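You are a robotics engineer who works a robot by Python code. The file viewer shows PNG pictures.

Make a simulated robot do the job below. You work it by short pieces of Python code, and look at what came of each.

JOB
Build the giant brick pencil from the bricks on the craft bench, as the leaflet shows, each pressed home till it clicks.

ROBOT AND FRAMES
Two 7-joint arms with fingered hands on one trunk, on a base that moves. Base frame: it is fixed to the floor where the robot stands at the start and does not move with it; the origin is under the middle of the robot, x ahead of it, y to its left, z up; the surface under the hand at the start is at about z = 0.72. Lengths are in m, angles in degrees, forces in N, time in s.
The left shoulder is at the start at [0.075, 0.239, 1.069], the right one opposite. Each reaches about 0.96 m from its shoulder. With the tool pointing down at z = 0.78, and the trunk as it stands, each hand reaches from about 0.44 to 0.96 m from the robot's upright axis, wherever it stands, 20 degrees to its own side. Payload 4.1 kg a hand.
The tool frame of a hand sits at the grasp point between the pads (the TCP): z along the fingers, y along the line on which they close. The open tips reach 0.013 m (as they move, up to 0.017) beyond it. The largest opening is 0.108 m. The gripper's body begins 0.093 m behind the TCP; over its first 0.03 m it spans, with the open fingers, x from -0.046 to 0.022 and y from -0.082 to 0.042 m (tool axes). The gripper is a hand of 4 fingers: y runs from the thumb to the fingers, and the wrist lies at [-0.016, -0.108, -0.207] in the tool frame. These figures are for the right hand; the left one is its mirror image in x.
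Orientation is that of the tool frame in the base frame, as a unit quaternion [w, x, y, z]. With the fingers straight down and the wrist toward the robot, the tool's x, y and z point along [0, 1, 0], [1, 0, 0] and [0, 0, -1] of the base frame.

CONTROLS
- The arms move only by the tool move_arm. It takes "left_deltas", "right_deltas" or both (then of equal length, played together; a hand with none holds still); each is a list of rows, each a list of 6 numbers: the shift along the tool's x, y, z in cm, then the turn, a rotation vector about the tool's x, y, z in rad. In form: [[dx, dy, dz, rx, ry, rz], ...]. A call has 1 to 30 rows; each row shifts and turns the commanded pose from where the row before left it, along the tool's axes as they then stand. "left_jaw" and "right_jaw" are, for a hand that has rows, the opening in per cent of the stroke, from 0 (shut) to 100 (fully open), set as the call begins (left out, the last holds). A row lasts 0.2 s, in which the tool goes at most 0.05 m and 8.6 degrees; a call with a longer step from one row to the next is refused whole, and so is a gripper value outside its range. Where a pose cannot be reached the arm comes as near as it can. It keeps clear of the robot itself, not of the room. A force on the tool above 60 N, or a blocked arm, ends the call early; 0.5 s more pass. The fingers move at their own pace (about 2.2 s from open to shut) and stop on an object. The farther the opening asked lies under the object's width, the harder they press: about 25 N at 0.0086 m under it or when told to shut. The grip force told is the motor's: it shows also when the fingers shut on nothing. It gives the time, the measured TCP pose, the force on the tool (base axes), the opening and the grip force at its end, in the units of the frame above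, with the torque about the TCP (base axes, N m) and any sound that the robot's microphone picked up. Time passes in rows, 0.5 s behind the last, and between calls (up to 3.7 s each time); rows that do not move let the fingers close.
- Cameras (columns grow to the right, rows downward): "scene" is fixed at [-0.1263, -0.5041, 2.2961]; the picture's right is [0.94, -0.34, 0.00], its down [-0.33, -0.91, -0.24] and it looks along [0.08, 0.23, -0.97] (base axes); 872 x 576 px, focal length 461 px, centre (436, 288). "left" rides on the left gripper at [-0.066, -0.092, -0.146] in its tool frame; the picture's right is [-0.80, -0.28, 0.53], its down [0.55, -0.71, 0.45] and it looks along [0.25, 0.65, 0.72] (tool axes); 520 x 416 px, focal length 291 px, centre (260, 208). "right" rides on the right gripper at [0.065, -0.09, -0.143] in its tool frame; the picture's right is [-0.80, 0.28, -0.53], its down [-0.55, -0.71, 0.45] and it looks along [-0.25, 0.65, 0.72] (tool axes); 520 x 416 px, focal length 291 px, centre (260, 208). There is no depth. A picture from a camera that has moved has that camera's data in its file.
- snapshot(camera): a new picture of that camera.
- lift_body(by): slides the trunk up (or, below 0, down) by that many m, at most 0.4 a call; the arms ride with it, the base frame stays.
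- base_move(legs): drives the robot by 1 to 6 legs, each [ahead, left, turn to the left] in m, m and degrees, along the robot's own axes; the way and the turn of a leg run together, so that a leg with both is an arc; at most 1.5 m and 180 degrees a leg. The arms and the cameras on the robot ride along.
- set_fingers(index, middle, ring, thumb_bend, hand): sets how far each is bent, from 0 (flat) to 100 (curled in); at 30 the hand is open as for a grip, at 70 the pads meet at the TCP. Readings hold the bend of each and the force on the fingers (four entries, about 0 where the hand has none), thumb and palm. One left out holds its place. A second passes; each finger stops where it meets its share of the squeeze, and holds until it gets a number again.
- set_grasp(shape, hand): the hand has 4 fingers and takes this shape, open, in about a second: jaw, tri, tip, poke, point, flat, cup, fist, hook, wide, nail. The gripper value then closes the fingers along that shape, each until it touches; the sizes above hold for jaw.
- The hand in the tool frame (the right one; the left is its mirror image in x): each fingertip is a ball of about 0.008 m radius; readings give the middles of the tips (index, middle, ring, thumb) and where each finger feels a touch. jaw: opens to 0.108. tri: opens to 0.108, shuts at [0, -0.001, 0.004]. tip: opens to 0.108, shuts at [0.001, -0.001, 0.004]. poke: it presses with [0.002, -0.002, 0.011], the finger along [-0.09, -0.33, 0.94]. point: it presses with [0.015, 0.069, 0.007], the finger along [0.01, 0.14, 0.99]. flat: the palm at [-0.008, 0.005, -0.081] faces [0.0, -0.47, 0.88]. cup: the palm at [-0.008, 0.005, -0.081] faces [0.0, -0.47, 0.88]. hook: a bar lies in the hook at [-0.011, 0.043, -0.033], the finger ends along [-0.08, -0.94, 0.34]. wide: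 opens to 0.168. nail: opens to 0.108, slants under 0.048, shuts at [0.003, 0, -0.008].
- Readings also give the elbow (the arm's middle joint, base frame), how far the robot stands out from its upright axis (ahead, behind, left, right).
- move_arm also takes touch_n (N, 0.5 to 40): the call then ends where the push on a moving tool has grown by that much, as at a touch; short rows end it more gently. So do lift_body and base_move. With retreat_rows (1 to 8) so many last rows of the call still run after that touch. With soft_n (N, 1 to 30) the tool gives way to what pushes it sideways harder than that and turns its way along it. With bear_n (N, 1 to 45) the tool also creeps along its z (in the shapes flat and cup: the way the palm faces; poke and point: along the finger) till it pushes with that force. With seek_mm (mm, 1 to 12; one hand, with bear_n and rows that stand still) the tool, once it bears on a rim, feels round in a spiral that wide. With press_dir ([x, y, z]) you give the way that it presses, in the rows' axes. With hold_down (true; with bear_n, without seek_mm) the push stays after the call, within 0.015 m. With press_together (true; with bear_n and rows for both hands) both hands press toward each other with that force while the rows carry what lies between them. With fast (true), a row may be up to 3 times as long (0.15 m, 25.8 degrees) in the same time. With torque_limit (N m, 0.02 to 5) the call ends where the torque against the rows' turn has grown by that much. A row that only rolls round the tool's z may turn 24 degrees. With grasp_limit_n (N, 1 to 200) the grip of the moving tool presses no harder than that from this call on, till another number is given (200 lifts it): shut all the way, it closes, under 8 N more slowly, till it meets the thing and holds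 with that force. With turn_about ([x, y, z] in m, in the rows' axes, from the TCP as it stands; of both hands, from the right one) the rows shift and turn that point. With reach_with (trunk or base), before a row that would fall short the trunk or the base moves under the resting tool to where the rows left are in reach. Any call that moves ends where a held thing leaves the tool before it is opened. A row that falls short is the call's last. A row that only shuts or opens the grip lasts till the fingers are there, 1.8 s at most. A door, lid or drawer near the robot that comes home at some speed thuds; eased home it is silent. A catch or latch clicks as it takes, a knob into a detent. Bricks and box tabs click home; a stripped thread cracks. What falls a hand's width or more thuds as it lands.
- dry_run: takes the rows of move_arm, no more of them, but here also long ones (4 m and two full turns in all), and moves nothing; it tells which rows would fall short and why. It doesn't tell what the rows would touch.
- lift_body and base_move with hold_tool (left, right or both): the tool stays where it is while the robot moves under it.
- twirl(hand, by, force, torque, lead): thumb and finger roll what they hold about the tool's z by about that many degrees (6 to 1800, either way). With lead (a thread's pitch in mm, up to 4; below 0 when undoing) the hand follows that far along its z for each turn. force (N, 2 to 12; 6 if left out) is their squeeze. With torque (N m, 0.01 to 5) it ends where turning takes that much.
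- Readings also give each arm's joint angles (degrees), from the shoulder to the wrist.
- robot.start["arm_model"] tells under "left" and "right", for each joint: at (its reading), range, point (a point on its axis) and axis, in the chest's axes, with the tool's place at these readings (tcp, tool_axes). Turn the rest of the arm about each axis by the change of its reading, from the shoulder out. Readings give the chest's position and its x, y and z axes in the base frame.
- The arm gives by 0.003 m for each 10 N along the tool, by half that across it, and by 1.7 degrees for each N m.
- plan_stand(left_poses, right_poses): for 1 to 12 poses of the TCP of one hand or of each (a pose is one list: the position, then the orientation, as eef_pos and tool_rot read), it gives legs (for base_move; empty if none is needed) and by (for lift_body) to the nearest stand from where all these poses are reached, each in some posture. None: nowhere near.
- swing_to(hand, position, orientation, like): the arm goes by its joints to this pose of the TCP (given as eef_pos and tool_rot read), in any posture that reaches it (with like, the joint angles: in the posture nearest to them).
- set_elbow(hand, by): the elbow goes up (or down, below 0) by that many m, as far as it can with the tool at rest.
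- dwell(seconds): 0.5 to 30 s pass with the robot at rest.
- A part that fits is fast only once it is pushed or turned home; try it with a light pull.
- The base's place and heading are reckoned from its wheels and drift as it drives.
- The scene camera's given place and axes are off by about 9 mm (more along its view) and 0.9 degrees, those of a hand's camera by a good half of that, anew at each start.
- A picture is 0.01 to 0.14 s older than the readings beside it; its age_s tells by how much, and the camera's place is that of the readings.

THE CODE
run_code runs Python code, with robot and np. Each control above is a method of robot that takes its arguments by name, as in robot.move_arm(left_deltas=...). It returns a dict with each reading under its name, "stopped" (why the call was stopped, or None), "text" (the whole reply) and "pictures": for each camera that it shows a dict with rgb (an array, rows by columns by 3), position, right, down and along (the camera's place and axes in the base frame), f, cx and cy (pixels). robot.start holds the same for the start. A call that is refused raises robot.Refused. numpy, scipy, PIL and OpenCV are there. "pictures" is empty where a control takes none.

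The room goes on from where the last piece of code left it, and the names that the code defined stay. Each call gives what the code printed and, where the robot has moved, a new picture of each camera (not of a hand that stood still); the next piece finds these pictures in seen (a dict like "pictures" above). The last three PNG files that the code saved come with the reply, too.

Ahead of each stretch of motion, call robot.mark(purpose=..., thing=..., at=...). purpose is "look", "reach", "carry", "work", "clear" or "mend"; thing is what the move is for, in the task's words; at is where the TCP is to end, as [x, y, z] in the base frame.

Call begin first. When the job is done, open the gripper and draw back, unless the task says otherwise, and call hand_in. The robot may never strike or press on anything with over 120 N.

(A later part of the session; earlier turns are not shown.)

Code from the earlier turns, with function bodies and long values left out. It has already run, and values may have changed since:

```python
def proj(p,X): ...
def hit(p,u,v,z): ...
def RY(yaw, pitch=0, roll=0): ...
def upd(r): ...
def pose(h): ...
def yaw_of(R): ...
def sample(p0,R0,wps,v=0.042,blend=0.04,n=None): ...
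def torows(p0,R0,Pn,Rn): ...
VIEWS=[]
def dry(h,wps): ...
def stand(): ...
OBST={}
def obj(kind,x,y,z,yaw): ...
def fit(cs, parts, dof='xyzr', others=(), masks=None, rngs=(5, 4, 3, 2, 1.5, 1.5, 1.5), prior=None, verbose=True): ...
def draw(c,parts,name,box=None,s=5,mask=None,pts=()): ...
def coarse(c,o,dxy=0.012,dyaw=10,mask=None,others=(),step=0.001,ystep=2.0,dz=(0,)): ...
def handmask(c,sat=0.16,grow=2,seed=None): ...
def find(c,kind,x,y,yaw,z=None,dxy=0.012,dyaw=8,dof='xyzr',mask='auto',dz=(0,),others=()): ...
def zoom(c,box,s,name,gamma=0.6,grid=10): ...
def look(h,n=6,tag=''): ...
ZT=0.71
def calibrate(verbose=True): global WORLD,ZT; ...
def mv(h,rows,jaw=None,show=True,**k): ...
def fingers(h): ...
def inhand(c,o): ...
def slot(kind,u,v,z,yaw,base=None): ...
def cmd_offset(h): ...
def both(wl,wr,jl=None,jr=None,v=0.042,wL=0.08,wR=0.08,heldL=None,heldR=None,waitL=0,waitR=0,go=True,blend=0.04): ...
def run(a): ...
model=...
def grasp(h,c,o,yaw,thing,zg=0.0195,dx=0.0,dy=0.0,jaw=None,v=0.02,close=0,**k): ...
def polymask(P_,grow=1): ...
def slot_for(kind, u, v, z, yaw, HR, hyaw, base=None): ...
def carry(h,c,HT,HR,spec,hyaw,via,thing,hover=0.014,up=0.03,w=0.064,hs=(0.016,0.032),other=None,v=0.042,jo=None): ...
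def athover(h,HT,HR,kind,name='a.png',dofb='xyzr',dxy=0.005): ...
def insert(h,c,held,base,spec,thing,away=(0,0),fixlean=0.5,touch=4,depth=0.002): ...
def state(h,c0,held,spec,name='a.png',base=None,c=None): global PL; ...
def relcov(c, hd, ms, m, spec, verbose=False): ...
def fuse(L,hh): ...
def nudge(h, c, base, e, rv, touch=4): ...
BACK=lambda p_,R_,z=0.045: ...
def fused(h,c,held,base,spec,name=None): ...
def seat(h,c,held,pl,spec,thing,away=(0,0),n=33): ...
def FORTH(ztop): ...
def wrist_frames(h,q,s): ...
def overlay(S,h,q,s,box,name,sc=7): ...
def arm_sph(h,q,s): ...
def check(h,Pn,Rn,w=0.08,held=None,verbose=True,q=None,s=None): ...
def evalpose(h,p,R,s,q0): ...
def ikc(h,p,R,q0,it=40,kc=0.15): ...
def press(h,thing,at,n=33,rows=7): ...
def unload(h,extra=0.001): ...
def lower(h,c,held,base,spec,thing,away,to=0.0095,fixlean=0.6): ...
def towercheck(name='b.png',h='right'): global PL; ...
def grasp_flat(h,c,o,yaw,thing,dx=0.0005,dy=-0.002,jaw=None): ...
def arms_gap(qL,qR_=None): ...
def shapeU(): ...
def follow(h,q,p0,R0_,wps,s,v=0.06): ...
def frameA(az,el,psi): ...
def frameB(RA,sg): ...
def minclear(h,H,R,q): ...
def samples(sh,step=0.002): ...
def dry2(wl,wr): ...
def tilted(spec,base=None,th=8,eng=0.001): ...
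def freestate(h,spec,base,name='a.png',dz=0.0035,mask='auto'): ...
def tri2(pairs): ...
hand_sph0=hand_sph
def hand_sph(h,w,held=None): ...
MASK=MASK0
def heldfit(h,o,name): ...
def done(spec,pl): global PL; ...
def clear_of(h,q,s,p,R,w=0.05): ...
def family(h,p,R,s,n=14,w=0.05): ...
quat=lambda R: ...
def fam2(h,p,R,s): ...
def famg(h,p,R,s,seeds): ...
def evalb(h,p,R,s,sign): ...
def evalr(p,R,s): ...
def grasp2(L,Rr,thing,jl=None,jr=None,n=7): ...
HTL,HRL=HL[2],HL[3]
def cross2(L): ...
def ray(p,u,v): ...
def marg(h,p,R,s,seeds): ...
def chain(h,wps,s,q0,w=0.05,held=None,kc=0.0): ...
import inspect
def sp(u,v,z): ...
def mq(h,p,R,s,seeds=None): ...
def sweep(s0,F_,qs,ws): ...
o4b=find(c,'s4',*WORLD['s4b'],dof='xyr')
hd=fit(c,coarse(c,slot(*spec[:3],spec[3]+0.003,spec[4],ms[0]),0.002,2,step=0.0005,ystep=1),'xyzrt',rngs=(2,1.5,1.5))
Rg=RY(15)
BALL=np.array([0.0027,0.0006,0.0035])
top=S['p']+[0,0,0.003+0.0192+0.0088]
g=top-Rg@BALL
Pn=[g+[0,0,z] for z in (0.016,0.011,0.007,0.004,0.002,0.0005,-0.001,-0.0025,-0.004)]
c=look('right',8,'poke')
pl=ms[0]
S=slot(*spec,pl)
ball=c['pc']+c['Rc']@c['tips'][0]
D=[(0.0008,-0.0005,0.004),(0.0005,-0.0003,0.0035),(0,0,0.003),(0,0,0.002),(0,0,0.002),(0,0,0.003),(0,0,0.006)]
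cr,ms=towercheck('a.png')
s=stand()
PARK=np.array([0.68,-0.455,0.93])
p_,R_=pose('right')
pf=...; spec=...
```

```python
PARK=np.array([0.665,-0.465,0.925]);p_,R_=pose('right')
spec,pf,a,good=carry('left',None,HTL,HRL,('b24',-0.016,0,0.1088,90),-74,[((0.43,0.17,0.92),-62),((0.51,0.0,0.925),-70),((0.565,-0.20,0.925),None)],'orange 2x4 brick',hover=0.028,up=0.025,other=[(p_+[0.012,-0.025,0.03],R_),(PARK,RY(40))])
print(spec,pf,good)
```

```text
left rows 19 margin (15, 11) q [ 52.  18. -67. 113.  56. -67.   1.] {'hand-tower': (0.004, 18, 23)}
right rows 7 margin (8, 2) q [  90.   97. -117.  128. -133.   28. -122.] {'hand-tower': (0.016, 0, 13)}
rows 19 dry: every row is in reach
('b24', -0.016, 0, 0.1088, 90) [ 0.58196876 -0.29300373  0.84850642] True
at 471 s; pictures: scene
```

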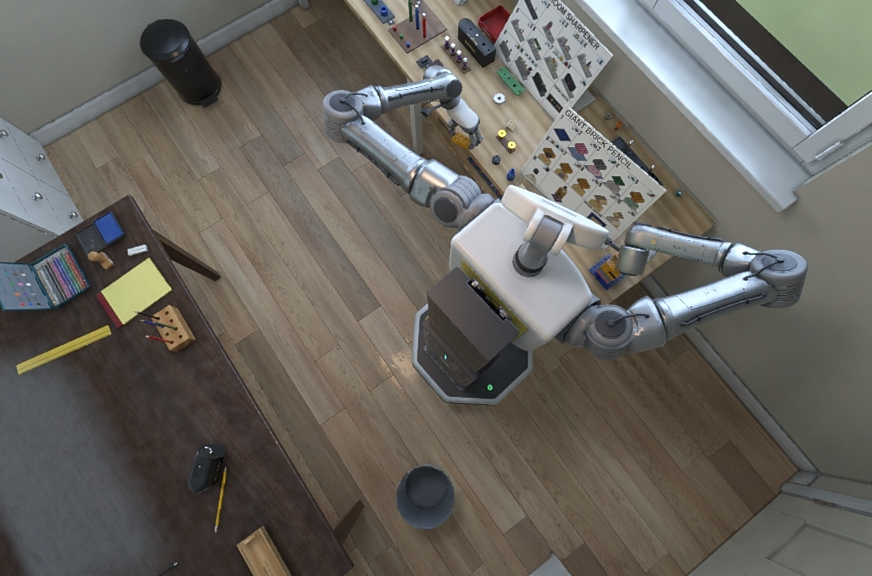

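```python
robot.mark(purpose='carry',thing='orange 2x4 brick',at=list(pf));r=run(a)
c,held,pl=athover('left',HTL,HRL,'b24')
```

```text
left t 476.5 p [ 0.5806 -0.2925  0.8764] yaw -71.6 tilt [-0.1 -0.1] F [0.1, -0.1, -0.8] M [-0.02, -0.01, -0.01] w 0.0512 g 24.7 stop None ["left joints allow a turn about the tool's z of: [190.0, -90.0]", "right joints allow a turn about the tool's z of: [330.0, -10.0]"]
   q [46.3, 15.2, -62.0, 113.9, 53.6, -73.1, -2.7] elbow [0.3629, 0.0815, 0.9906] chest [0.1236, -0.3113, 1.2374]
right t 476.5 p [ 0.6649 -0.4648  0.925 ] yaw 40.1 tilt [-0.4 -0.2] F [-0.7, -0.1, -0.1] M [-0.01, 0.0, -0.02] w 0.0 g 0.0 stop None ["left joints allow a turn about the tool's z of: [190.0, -90.0]", "right joints allow a turn about the tool's z of: [330.0, -10.0]"]
   q [93.1, 95.5, -120.3, 129.4, -136.9, 28.3, -117.3] elbow [0.5235, -0.782, 1.3583] chest [0.1236, -0.3113, 1.2374]
b24 [ 0.5794 -0.288   0.8604] yaw 107.31 lean [-0.34 -0.58] inl 270/306 rms 0.25 sd [0.24 0.18 0.36 0.31 0.24 0.16]
  in hand [ 1.  -4.1 18.1] z axis [-0.61  0.62] x axis angle -89.10
p66 [ 0.5974 -0.2857  0.7219] yaw 16.95 lean [0. 0.] inl 987/1185 rms 0.29 sd [0.07 0.04 0.19 0.05]
  rel to base mm [-17.8   3.  138.4] yaw 90.36 pc [ 0.5798 -0.2921  0.8785]
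at 477 s; pictures: scene, right, left, a.png
```

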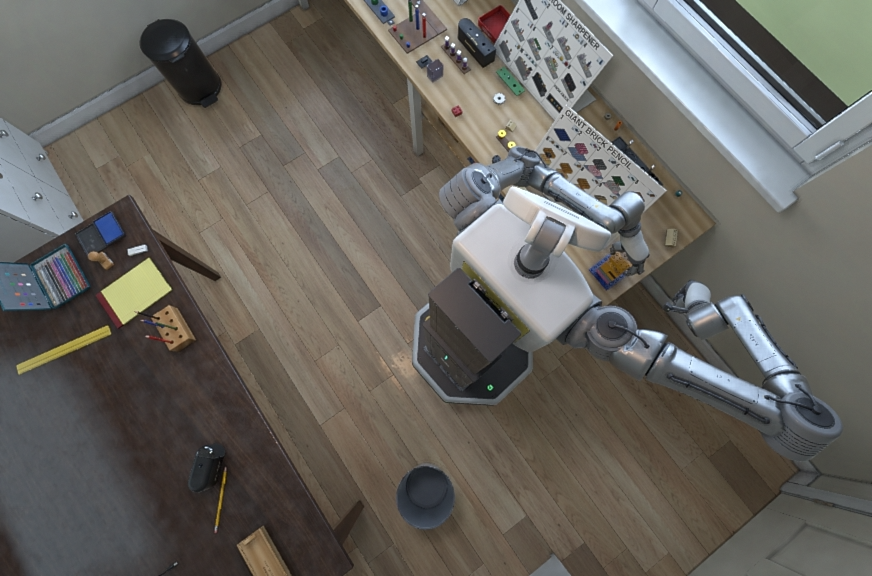

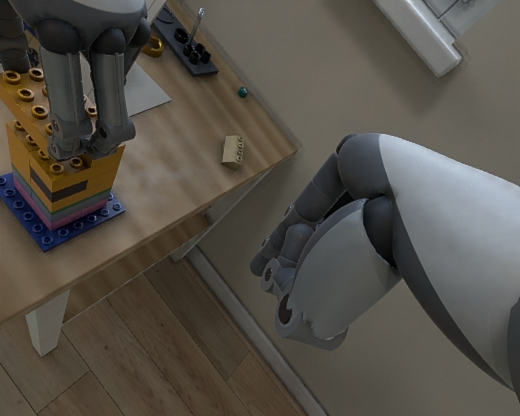

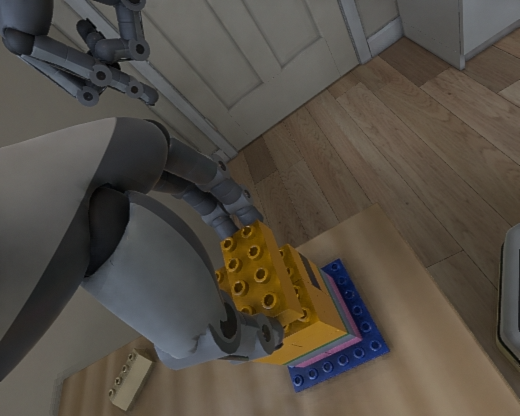

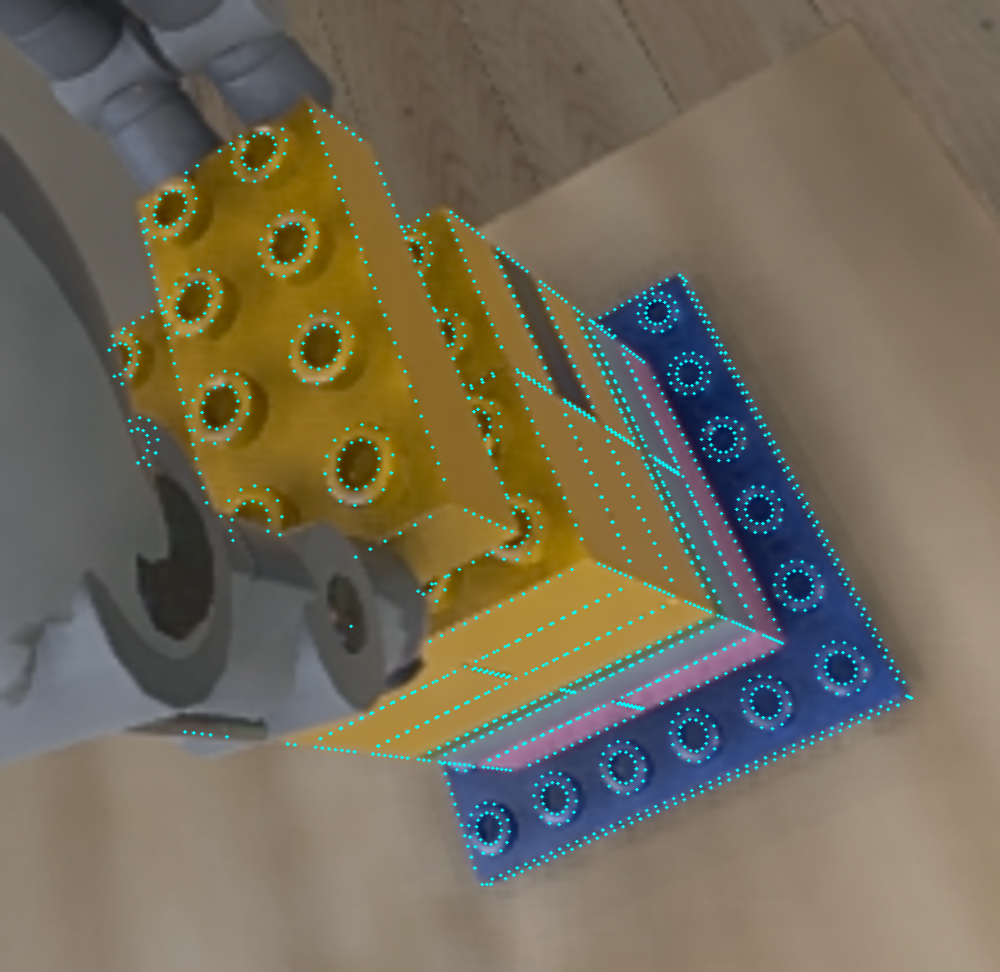

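```python
c,held,pl,r=lower('left',c,held,pl,spec,'orange 2x4 brick',(-0.002,0))
hd_,pl_,e,rv=fused('left',c,held,pl,spec,'b.png')
```

```text
left t 478.0 p [ 0.5827 -0.2953  0.8562] yaw -72.2 tilt [ 0.  -0.2] F [0.0, 0.3, -0.1] M [0.01, -0.01, 0.02] w 0.051 g 24.8 stop None ["left joints allow a turn about the tool's z of: [190.0, -80.0]"]
   q [45.4, 14.6, -63.4, 111.6, 52.8, -71.2, -4.6] elbow [0.3576, 0.0743, 0.9887] chest [0.1236, -0.3115, 1.2374]
b24 [ 0.5818 -0.291   0.8391] yaw 106.76 lean [-0.3  -0.32] inl 271/302 rms 0.24 sd [0.22 0.17 0.35 0.31 0.23 0.15]
  in hand [ 1.1 -3.9 18.2] z axis [-0.59  0.25] x axis angle -88.93
p66 [ 0.598  -0.2847  0.721 ] yaw 17.02 lean [0. 0.] inl 990/1171 rms 0.29 sd [0.06 0.04 0.16 0.04]
  off slot mm [-1.3 -1.3  9.3] deg [ 0.2 -0.4 -0.3] pc [ 0.582  -0.295   0.8573]
  fused off slot mm [-1.28 -1.4   9.22] deg [ 0.1 -0.3 -0.3] [[-1.5, -1.4, 9.3], [-1.0, -0.9, 8.6]]
at 478 s; pictures: scene, left, a.png, b.png
```

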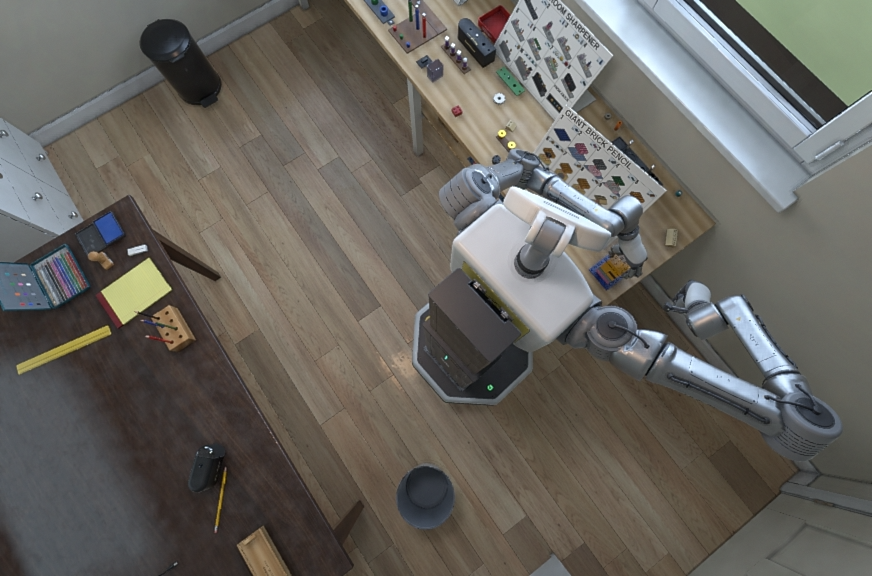

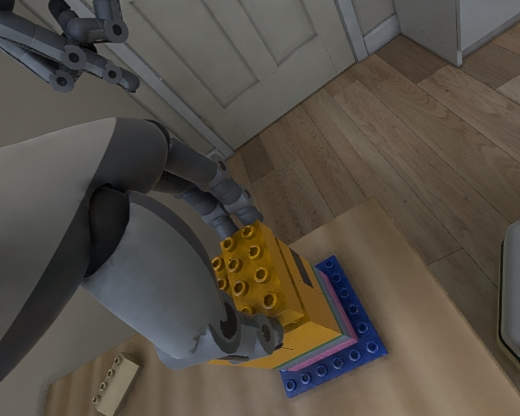

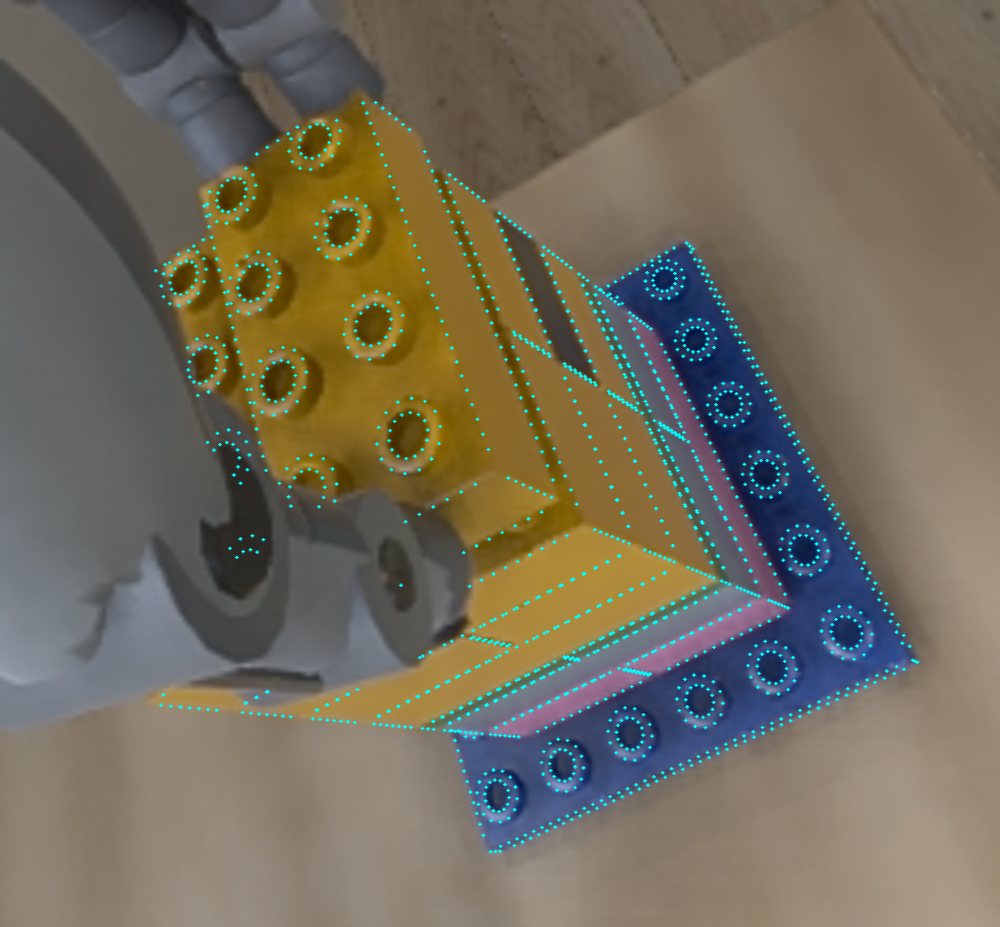

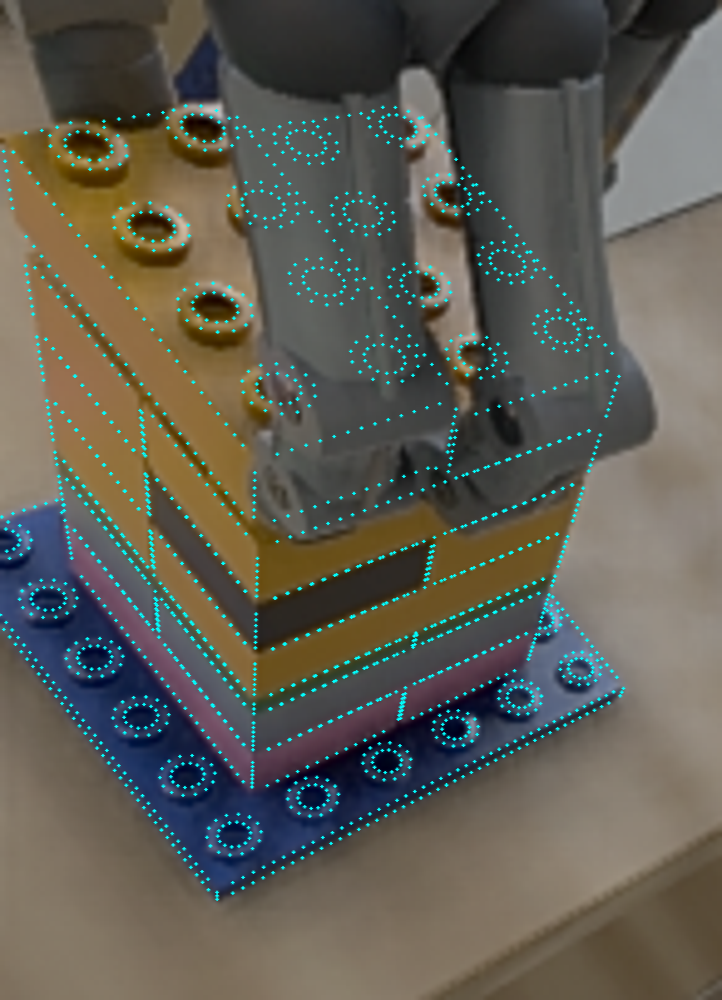

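```python
c,held,pl,clk=seat('left',c,held,pl,spec,'orange 2x4 brick',n=34);print(clk)
```

```text
fused off slot mm [-1.28 -1.39  9.23] deg [ 0.1 -0.3 -0.3] [[-1.5, -1.4, 9.3], [-0.9, -0.7, 8.4]]
  correction mm [ 0.8  1.7 -9.2] deg [-0.1   0.11  0.33]
left t 480.2 p [ 0.5837 -0.2925  0.8507] yaw -71.8 tilt [-0.4 -0.4] F [-0.3, 0.0, 0.1] M [0.0, 0.02, 0.0] w 0.0513 g 25.3 stop stopped in row 8 (left hand): the force on the tool changed by as much as was asked; the commanded pose now lies on the row's line, as far along as the tool got ["left joints allow a turn about the tool's z of: [190.0, -80.0]", "stopped in row 8 (left hand): the force on the tool changed by as much as was asked; the commanded pose now lies on the row's line, as far along as the tool got"]
   q [44.8, 14.8, -63.4, 110.9, 52.8, -70.4, -5.0] elbow [0.3567, 0.0753, 0.9848] chest [0.1237, -0.3115, 1.2374]
b24 [ 0.5821 -0.2883  0.8338] yaw 107.38 lean [-0.1  -0.32] inl 276/307 rms 0.23 sd [0.22 0.17 0.34 0.3  0.23 0.14]
  in hand [ 0.9 -4.6 17.7] z axis [-0.76  0.67] x axis angle -89.06
p66 [ 0.5975 -0.2841  0.7213] yaw 17.16 lean [0. 0.] inl 955/1150 rms 0.30 sd [0.06 0.04 0.17 0.04]
  off slot mm [-0.   0.6  3.7] deg [ 0.3 -0.2  0.2] pc [ 0.5827 -0.2928  0.8515]
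  fused off slot mm [0.32 0.   3.06] deg [-0.2 -0.   0. ] [[-0.1, 0.5, 3.7], [0.5, 0.1, 3.2]]
left t 482.1 p [ 0.5841 -0.2946  0.8411] yaw -71.7 tilt [-0.7 -0.1] F [-1.4, 2.0, 26.1] M [0.09, 0.01, 0.06] w 0.0525 g 25.3 stop None ["left joints allow a turn about the tool's z of: [190.0, -80.0]", 'heard: click']
   q [44.0, 14.6, -64.2, 109.5, 51.8, -68.8, -6.1] elbow [0.3483, 0.0765, 0.9783] chest [0.1205, -0.3119, 1.238]
    {'bend': [51.0, 51.0, 100.0, 54.0], 'finger forces': [11.9, 13.3, 0.1, 0.1, 27.8, 0.1], 'fingertips': [[-0.0102, 0.0323, 0.0035], [0.0097, 0.0332, 0.0033], [0.0267, -0.0042, -0.0713], [0.0041, -0.0406, 0.0029]], 'touch': [[-0.0095, 0.0283, 0.0041], [0.0086, 0.03, 0.0033], None, [0.0033, -0.0349, 0.0036]]}
b24 [ 0.5828 -0.2886  0.8302] yaw 107.26 lean [ 0.35 -0.04] inl 226/248 rms 0.26 sd [0.3  0.22 0.42 0.32 0.31 0.17]
  in hand [ 0.3 -5.2  9.7] z axis [0.23 0.85] x axis angle -88.84
p66 [ 0.5985 -0.284   0.7215] yaw 17.24 lean [0. 0.] inl 871/1049 rms 0.29 sd [0.07 0.04 0.19 0.04]
  off slot mm [-0.3  0.3 -0.1] deg [0.1 0.3 0. ] pc [ 0.5842 -0.2935  0.84  ]
True
at 482 s; pictures: scene, left, a.png
```

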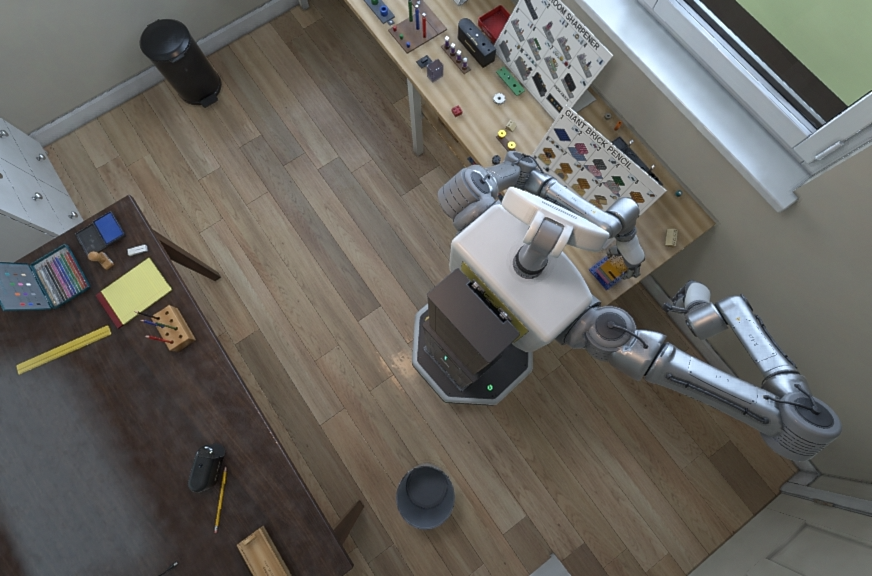

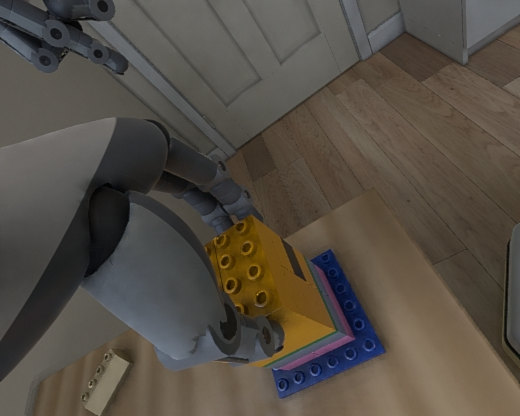

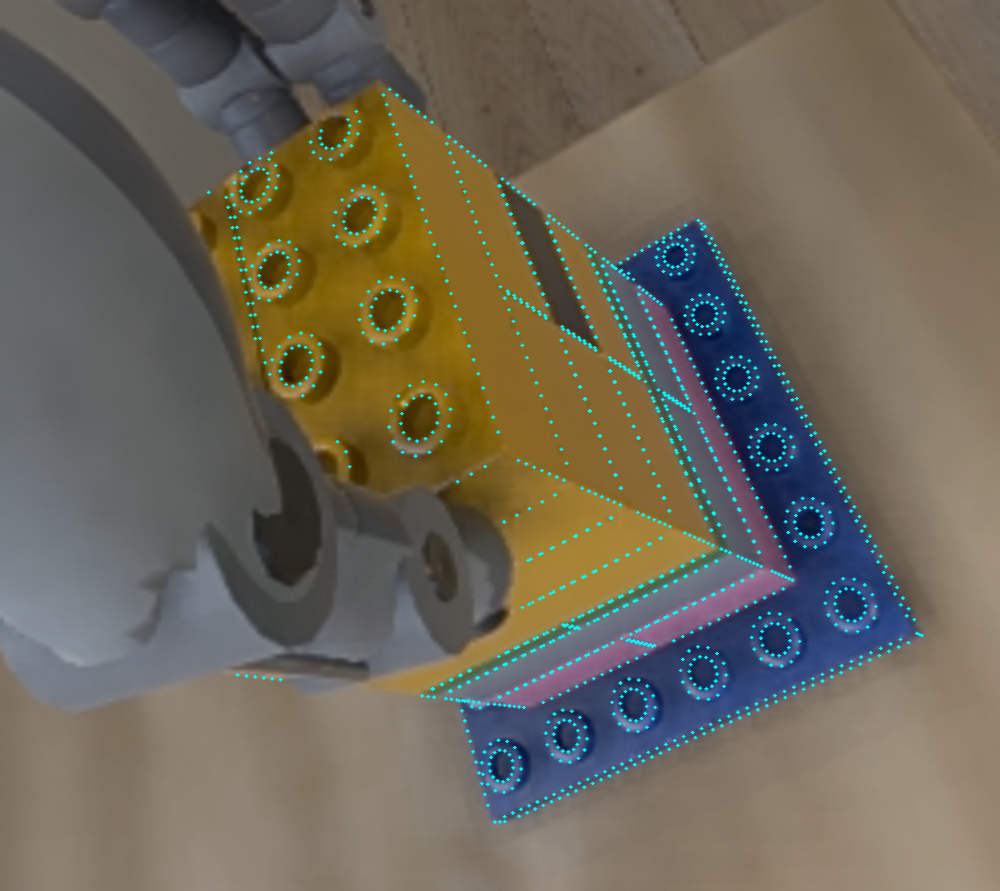

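```python
done(spec,pl)
X=np.array([[0.4284,0.0915,ZT+0.01],[0.412,0.172,ZT+0.01],[0.450,0.022,ZT+0.01]]);L=[]
for v in VIEWS:
    try:
        if ((X-v['position'])@v['along']).min()<0.05:continue
        uv=proj(v,X)
        if (uv>15).all() and (uv[:,0]<505).all() and (uv[:,1]<400).all():
            m=handmask(v);
            if not m[uv[:,1].astype(int),uv[:,0].astype(int)].any():L.append((round(np.linalg.norm(X[0]-v['position']),3),v['id'],v['hand'],v['tag'],v['tcp'].round(2).tolist(),round(yaw_of(v['Rt']))))
    except Exception as e:pass
L.sort();print(L[:25])
```

```text
[(np.float64(0.464), 120, 'left', 'mid', [0.42, 0.36, 0.9], -68), (np.float64(0.523), 128, 'left', 'oD', [0.39, 0.49, 0.81], -68), (np.float64(0.629), 154, 'left', 'held', [0.31, 0.59, 0.74], -84), (np.float64(0.655), 153, 'left', 'oF', [0.32, 0.59, 0.82], -86)]
at 482 s; pictures: none, as the robot has not moved
```

```python
v=VIEWS[120];o4a=obj('s4',*WORLD['s4a'][:2],ZT,WORLD['s4a'][2]);o2a=obj('s2',*WORLD['s2a'][:2],ZT,WORLD['s2a'][2])
print(o4a['R'].T@(o2a['p']-o4a['p']),o4a['R'].T@(np.array([0.412,0.172,ZT])-o4a['p']))
uv=proj(v,X);b=(int(uv[:,0].min()-45),int(uv[:,1].min()-30),int(uv[:,0].max()+45),int(uv[:,1].max()+40))
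draw(v,[o4a,o2a],'a.png',box=b,s=7,pts=[(np.array([0.412,0.172,ZT]),0.014)])
sc=robot.snapshot(camera='left')['pictures']['left']
L=[]
for v in VIEWS:
    try:
        if ((X[1:2]-v['position'])@v['along']).min()<0.05:continue
        uv=proj(v,X[1:2])
        if (uv>15).all() and (uv[:,0]<505).all() and (uv[:,1]<400).all():
            m=handmask(v);
            if not m[uv[:,1].astype(int),uv[:,0].astype(int)].any():L.append((float(round(np.linalg.norm(X[1]-v['position']),3)),v['id'],v['hand'],v['tag'],v['tcp'].round(2).tolist(),round(yaw_of(v['Rt']))))
    except Exception as e:pass
L.sort();print(L[:25])
```

```text
[0.0725363  0.00892948 0.        ] [-0.08211139 -0.00166385  0.        ]
[(0.312, 23, 'left', 'the first grey brick held', [0.38, 0.39, 0.74], -44), (0.35, 21, 'left', 'gray1', [0.39, 0.4, 0.81], -44), (0.362, 50, 'left', 'green1 nail', [0.46, 0.43, 0.75], -68), (0.364, 52, 'left', 'green1 lifted', [0.46, 0.43, 0.76], -68), (0.381, 49, 'left', 'green1 side', [0.46, 0.44, 0.79], -67), (0.408, 120, 'left', 'mid', [0.42, 0.36, 0.9], -68), (0.42, 129, 'left', 'held', [0.39, 0.49, 0.74], -67), (0.426, 82, 'left', 'g2 held', [0.39, 0.49, 0.75], -69), (0.427, 81, 'left', 'g2 ends', [0.39, 0.49, 0.75], -69), (0.443, 80, 'left', 'g2 on rest', [0.39, 0.49, 0.79], -67), (0.45, 128, 'left', 'oD', [0.39, 0.49, 0.81], -68), (0.55, 154, 'left', 'held', [0.31, 0.59, 0.74], -84), (0.579, 153, 'left', 'oF', [0.32, 0.59, 0.82], -86)]
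at 482 s; pictures: a.png
```

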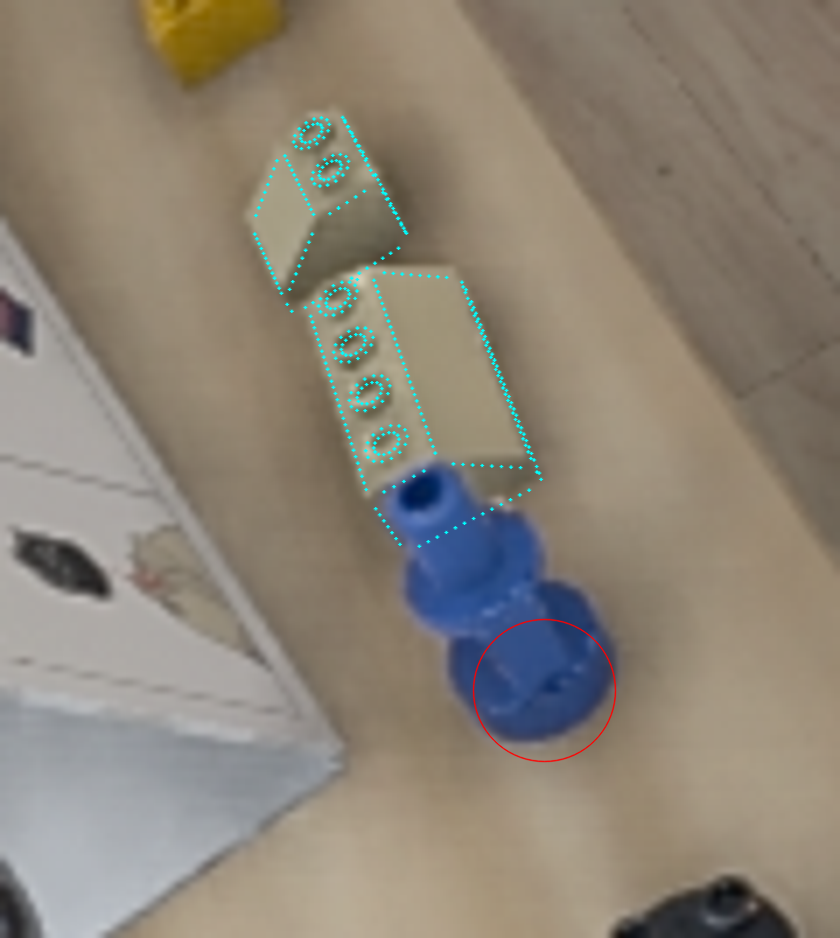

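```python
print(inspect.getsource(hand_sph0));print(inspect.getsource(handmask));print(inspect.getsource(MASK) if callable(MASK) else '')
v=VIEWS[120];S_=7;b=(int(proj(v,X)[:,0].min()-45),int(proj(v,X)[:,1].min()-30))
def pxv(x,y):return b[0]+x/S_,b[1]+y/S_
base=hit(v,*pxv(532,657),ZT+0.004);print(base)
for nm,q in (('flange',(474,567)),('top',(420,493))):
    zs=np.arange(0.72,0.82,0.001);d=[np.linalg.norm(hit(v,*pxv(*q),z)[:2]-base[:2]) for z in zs];print(nm,zs[np.argmin(d)]-ZT,min(d))
dist=(base-v['position'])@v['along'];print('radii',83/S_*dist/291,69/S_*dist/291*0.93,40/S_*dist/291*0.88)
print(o4a['R'].T@(base-o4a['p']))
o=find(v,'s4',*WORLD['s4a'],dof='xyr');o2=find(v,'s2',*WORLD['s2a'],dof='xyr',others=[o]);print(o['R'].T@(base-o['p']),o['R'].T@(o2['p']-o['p']))
```

```text
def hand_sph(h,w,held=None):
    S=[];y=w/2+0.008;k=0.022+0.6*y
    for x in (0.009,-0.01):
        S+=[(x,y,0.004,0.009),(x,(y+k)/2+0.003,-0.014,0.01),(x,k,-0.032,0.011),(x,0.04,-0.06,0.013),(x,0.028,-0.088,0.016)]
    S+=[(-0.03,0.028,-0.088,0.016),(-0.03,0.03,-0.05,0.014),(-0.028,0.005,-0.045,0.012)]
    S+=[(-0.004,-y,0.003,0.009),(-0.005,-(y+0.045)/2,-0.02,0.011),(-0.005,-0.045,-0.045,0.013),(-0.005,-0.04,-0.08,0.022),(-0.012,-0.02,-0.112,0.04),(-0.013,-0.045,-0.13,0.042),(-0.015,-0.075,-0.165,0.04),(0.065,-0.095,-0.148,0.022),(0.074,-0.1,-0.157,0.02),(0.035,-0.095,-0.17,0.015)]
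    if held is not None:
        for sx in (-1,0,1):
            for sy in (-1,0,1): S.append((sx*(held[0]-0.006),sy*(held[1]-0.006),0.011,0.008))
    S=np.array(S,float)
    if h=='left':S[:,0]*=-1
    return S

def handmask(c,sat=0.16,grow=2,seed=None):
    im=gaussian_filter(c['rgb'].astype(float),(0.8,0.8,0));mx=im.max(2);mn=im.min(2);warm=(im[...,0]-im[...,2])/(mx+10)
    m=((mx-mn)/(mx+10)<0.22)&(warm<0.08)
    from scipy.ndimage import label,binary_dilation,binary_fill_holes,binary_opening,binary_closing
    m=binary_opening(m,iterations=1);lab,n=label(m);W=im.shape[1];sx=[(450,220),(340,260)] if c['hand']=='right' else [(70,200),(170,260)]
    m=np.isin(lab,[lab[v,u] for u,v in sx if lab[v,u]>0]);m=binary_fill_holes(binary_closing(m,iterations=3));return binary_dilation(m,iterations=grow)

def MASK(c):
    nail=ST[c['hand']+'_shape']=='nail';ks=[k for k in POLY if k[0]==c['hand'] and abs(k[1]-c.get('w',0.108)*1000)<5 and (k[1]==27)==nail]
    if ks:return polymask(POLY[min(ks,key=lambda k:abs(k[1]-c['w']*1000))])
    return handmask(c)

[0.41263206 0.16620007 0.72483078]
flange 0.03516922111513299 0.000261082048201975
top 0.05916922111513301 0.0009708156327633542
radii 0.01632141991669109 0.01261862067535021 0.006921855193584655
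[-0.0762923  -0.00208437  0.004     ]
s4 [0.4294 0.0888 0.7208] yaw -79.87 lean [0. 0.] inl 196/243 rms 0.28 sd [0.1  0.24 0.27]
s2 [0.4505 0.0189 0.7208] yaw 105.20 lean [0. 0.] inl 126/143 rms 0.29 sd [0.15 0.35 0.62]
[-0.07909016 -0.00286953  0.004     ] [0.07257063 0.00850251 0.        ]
at 482 s; pictures: none, as the robot has not moved
```

```python
OBST['blue']=(0.4115,0.168,0.0165,0.781)
robot.mark(purpose='clear',thing='orange 2x4 brick',at=list(pose('left')[0]+[0,0,0.06]))
unload('left')
p_,R_=pose('left')
def slopegrip(o,yaw,roll,h,dy,off):
    # TCP for an ends grip; off: shift toward the tall side; dy: shift along the tool's y
    Rg=RY(yaw,0,roll);g=o['p']+o['R']@[0,off,0]+[0,0,h]+Rg@[0,dy,0]
    g[:2]-=(Rg@[0,0,0.0045])[:2];return g,Rg
gL,RL=slopegrip(o4a,-79.7,0,0.0138,0.001,0.0022);gR,RR=slopegrip(o4b,56.8,-10,0.0150,0.002,0.0018)
wl=[(p_+[0,0,0.065],R_),((0.56,-0.19,0.915),RY(-73)),((0.48,-0.02,0.875),RY(-78)),(gL+[0.004,-0.012,0.095],RL),(gL+[0,0,0.065],RL)]
wr=[((0.78,-0.36,0.89),RY(50,0,-8)),(gR+[-0.01,-0.015,0.09],RR),(gR+[0,0,0.05],RR)]
a,good=both(wl,wr,jl=70,jr=73,wL=0.076,wR=0.079,waitL=2,blend=0.03);print(good)
for h,g,Rg,w in (('left',gL,RL,0.071),('right',gR,RR,0.079)):
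    q=np.radians(mq(h,g,Rg,stand())[1]);check(h,[g+[0,0,z] for z in (0.05,0.025,0)],[Rg]*3,w,q=q)
```

```text
unload 0.0145
left t 483.0 p [ 0.5851 -0.2946  0.8419] yaw -71.7 tilt [-0.4 -0.4] F [0.0, -0.5, -0.8] M [-0.07, -0.04, -0.02] w 0.0517 g 25.0 stop None ["left joints allow a turn about the tool's z of: [190.0, -80.0]"]
   q [44.2, 14.7, -64.1, 110.0, 52.2, -69.4, -5.5] elbow [0.3504, 0.0754, 0.9771] chest [0.1231, -0.3118, 1.2382]
left rows 14 margin (14, 7) q [ 28.  67. -50. 119.  95. -59. -60.] {'hand-tower': (-0.001, 0, 13), 'hand-blue': (0.015, 13, 13)}
right rows 10 margin (17, 0) q [  84.   43. -124.   69. -101.    8. -152.] {}
rows 16 dry: every row is in reach
True
left rows 3 margin (27, 0) q [ 16.  55. -39. 111.  85. -68. -65.] {'hand-pencil': (0.032, 2, 13), 'hand-blue': (0.006, 2, 15)}
right rows 3 margin (14, 0) q [  83.   36. -130.   64. -118.    4. -129.] {}
at 483 s; pictures: scene
```

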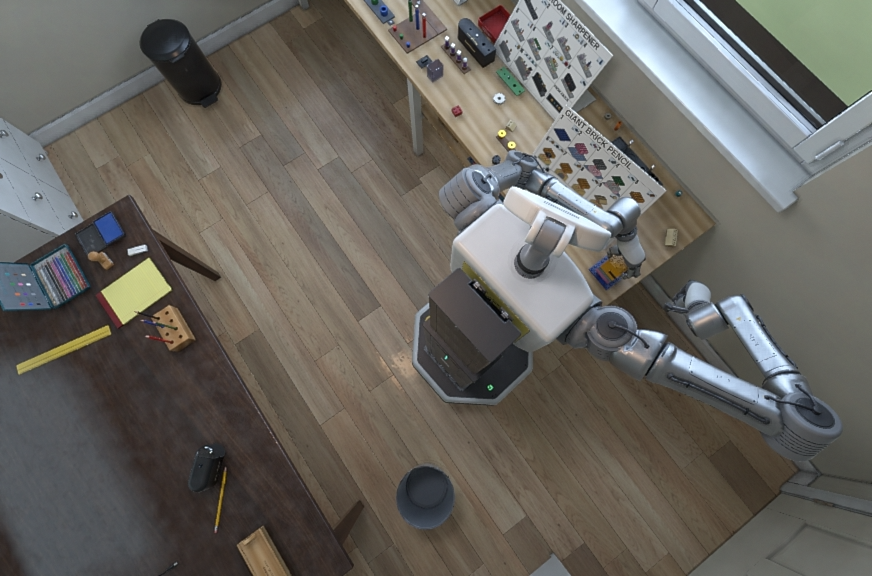

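```python
p0,R0=pose('right')
for roll in (-10,-15,-20):
    gR,RR=slopegrip(o4b,56.8,roll,0.0155,0.002,0.0018);Rp=RY(17.2,0,roll);pp=sp(0,0.014,0.128+0.0155)
    w1=[((0.78,-0.36,0.89),RY(50,0,roll)),(gR+[-0.01,-0.015,0.09],RR),(gR+[0,0,0.05],RR),(gR,RR)]
    w2=[(gR+[0,0,0.05],RR),((0.76,-0.27,0.90),RY(38,0,roll)),(pp+[0,0,0.05],Rp),(pp,Rp)]
    Pn,Rn=sample(p0,R0,w1,0.03,0.02);check('right',Pn,Rn,0.075);q1=check.q
    Pn,Rn=sample(gR,RR,w2,0.03,0.02);check('right',Pn,Rn,0.064,(0.016,0.032),q=q1)
    print(roll,dry('right',w1+w2).split('\n')[0])
```

```text
right rows 15 margin (16, 0) q [  80.   39. -126.   63. -101.    4. -151.] {}
right rows 16 margin (14, 12) q [  82.   42. -101.  128. -140.   90.  -66.] {'hand-tower': (-0.009, 15, 29)}
-10 right hand would fall short: row 7, 8 (row 7: the arm would meet the other arm; short by 0.124 m and 15.0 degrees; the last pose is in reach with the trunk moved by -0.1 m; with reach_with the robot looks for a place from which the rows are in reach)
right rows 15 margin (16, 0) q [  75.   41. -110.   68. -129.   18. -138.] {}
right rows 16 margin (16, 12) q [  86.   38. -104.  125. -136.   92.  -66.] {'hand-tower': (-0.01, 15, 29)}
-15 right hand would fall short: row 7, 8 (row 7: the arm would meet the other arm; short by 0.152 m and 19.0 degrees; the last pose is in reach with the trunk moved by 0.1 m; with reach_with the robot looks for a place from which the rows are in reach)
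right rows 15 margin (16, 0) q [  72.   42. -104.   71. -141.   26. -133.] {}
right rows 16 margin (18, 12) q [  88.   33. -107.  122. -132.   93.  -66.] {'hand-pencil': (0.053, 6, 4), 'hand-pencilB': (0.056, 5, 4), 'hand-tower': (-0.011, 15, 30)}
-20 right hand would fall short: row 6, 7, 8 (row 6: the arm would meet the other arm; short by 0.009 m and 1.0 degrees; the last pose is in reach with the trunk moved by 0.1 m; with reach_with the robot looks for a place from which the rows are in reach)
at 483 s; pictures: scene
```

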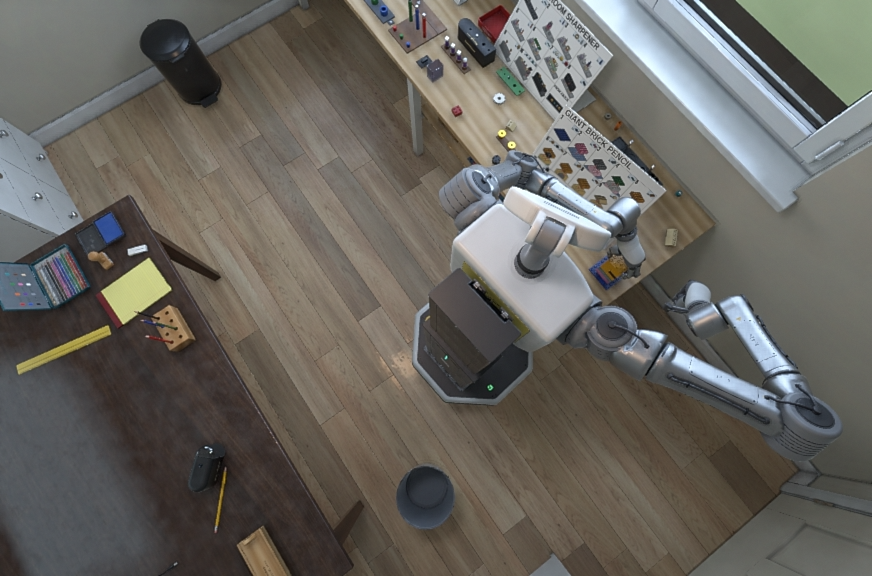

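```python
r=upd(robot.set_grasp(shape='tri',hand='right'))
p_,R_=pose('left')
gL,RL=slopegrip(o4a,-79.7,0,0.0138,0.001,0.0022);gR,RR=slopegrip(o4b,56.8,-15,0.0155,0.002,0.0018)
wl=[(p_+[0,0,0.065],R_),((0.56,-0.19,0.915),RY(-73)),((0.48,-0.02,0.875),RY(-78)),(gL+[0.004,-0.012,0.095],RL),(gL+[0,0,0.065],RL)]
wr=[((0.78,-0.36,0.89),RY(50,0,-13)),(gR+[-0.01,-0.015,0.09],RR),(gR+[0,0,0.05],RR)]
a,good=both(wl,wr,jl=68,jr=73,wL=0.076,wR=0.079,waitL=2,waitR=4,blend=0.03);print(good)
if good:
    robot.mark(purpose='reach',thing='tan 2x4 slopes',at=list(gR));r=run(a)
    cL=look('left',8,'s4a');cR=look('right',8,'s4b')
    o4a=find(cL,'s4',*WORLD['s4a'],dof='xyzr');o2a=find(cL,'s2',*WORLD['s2a'],dof='xyzr',others=[o4a]);draw(cL,[o4a,o2a],'a.png',mask=handmask(cL))
    o4b=find(cR,'s4',*WORLD['s4b'],dof='xyzr');draw(cR,[o4b],'b.png',mask=handmask(cR));fingers('left');fingers('right')
```

```text
left rows 14 margin (14, 7) q [ 28.  67. -50. 119.  95. -59. -60.] {'hand-tower': (-0.001, 0, 13), 'hand-blue': (0.015, 13, 13)}
right rows 10 margin (17, 0) q [  80.   45. -111.   74. -125.   20. -139.] {}
rows 16 dry: every row is in reach
True
left t 489.3 p [0.4316 0.0922 0.7997] yaw -79.7 tilt [-0.   0.1] F [0.6, -0.2, -1.0] M [0.02, 0.01, -0.04] w 0.073 g 0.1 stop None ["left joints allow a turn about the tool's z of: [200.0, -180.0]", "right joints allow a turn about the tool's z of: [150.0, -10.0]"]
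   q [21.6, 62.8, -41.3, 119.9, 90.6, -65.1, -58.4] elbow [0.096, 0.2871, 1.0742] chest [0.1228, -0.3088, 1.2383]
right t 489.3 p [ 0.8664 -0.2451  0.7872] yaw 56.7 tilt [ -0.1 -15.5] F [0.6, -0.3, 0.0] M [0.01, 0.02, 0.0] w 0.0802 g 0.1 stop None ["left joints allow a turn about the tool's z of: [200.0, -180.0]", "right joints allow a turn about the tool's z of: [150.0, -10.0]"]
   q [85.1, 43.1, -119.2, 75.4, -131.4, 18.0, -125.7] elbow [0.6739, -0.4983, 1.2553] chest [0.1228, -0.3088, 1.2383]
s4 [0.4301 0.0934 0.72  ] yaw -79.59 lean [0. 0.] inl 222/242 rms 0.26 sd [0.2  0.16 0.47 0.15]
s2 [0.4481 0.0284 0.7273] yaw 105.18 lean [0. 0.] inl 102/137 rms 0.27 sd [0.56 0.85 1.18 0.47]
s4 [ 0.8625 -0.2459  0.7209] yaw -123.25 lean [0. 0.] inl 195/247 rms 0.26 sd [0.37 0.07 0.46 0.21]
    {'bend': [43.0, 43.0, 95.0, 42.0], 'finger forces': [0.0, 0.0, 0.0, 0.1, 0.0, 0.0], 'fingertips': [[-0.0105, 0.0443, 0.0046], [0.0084, 0.0446, 0.0037], [0.0268, -0.0068, -0.0601], [0.0051, -0.0454, 0.003]], 'touch': [[-0.0101, 0.0289, 0.0038], [0.0098, 0.0284, 0.0038], None, [0.0041, -0.0346, 0.0032]]}
    {'bend': [41.0, 41.0, 95.0, 40.0], 'finger forces': [0.1, 0.0, 0.1, 0.0, 0.0, 0.0], 'fingertips': [[0.0088, 0.0468, 0.0041], [-0.0086, 0.0473, 0.0043], [-0.0275, -0.0082, -0.0607], [-0.0054, -0.0476, 0.004]], 'touch': [[0.0056, 0.0013, 0.0105], None, None, None]}
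at 489 s; pictures: scene, right, left, a.png, b.png
```

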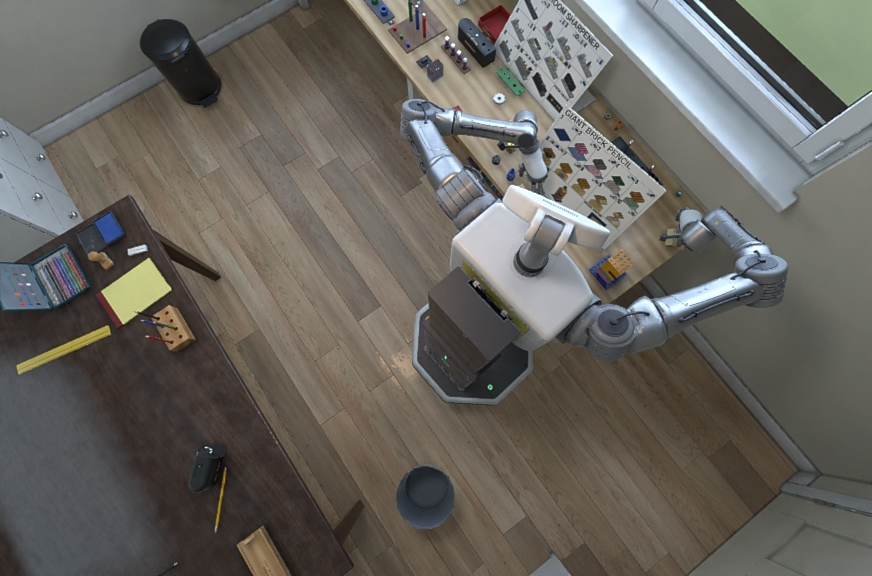

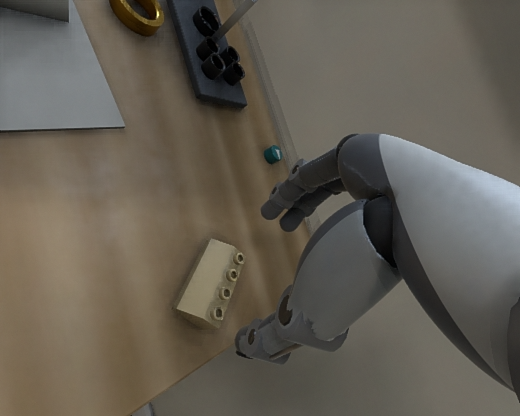

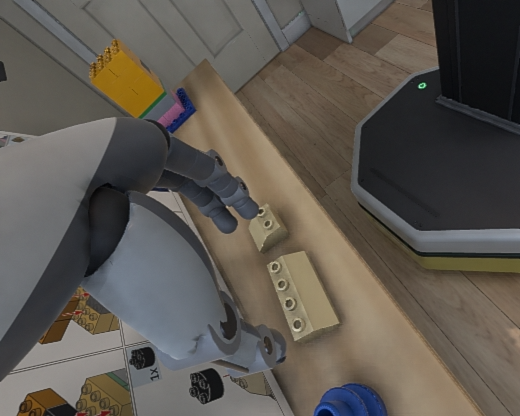

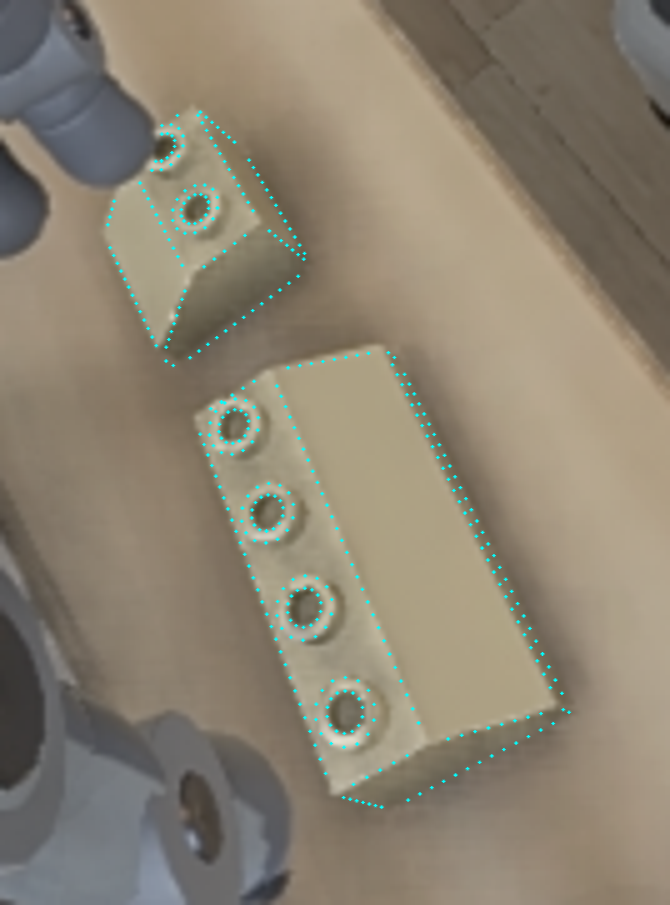

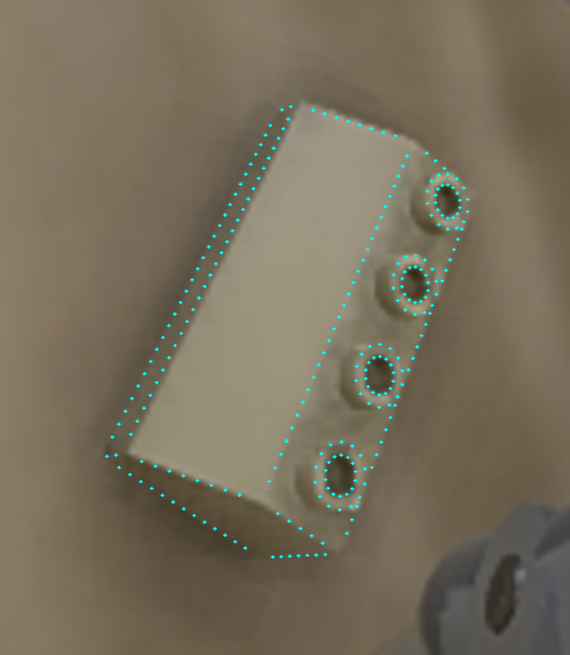

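```python
zoom(cR,(165,228,255,338),9,'b.png',grid=1000);zoom(cL,(240,195,350,350),6,'a.png',grid=1000)
```

```text
at 489 s; pictures: b.png, a.png
```

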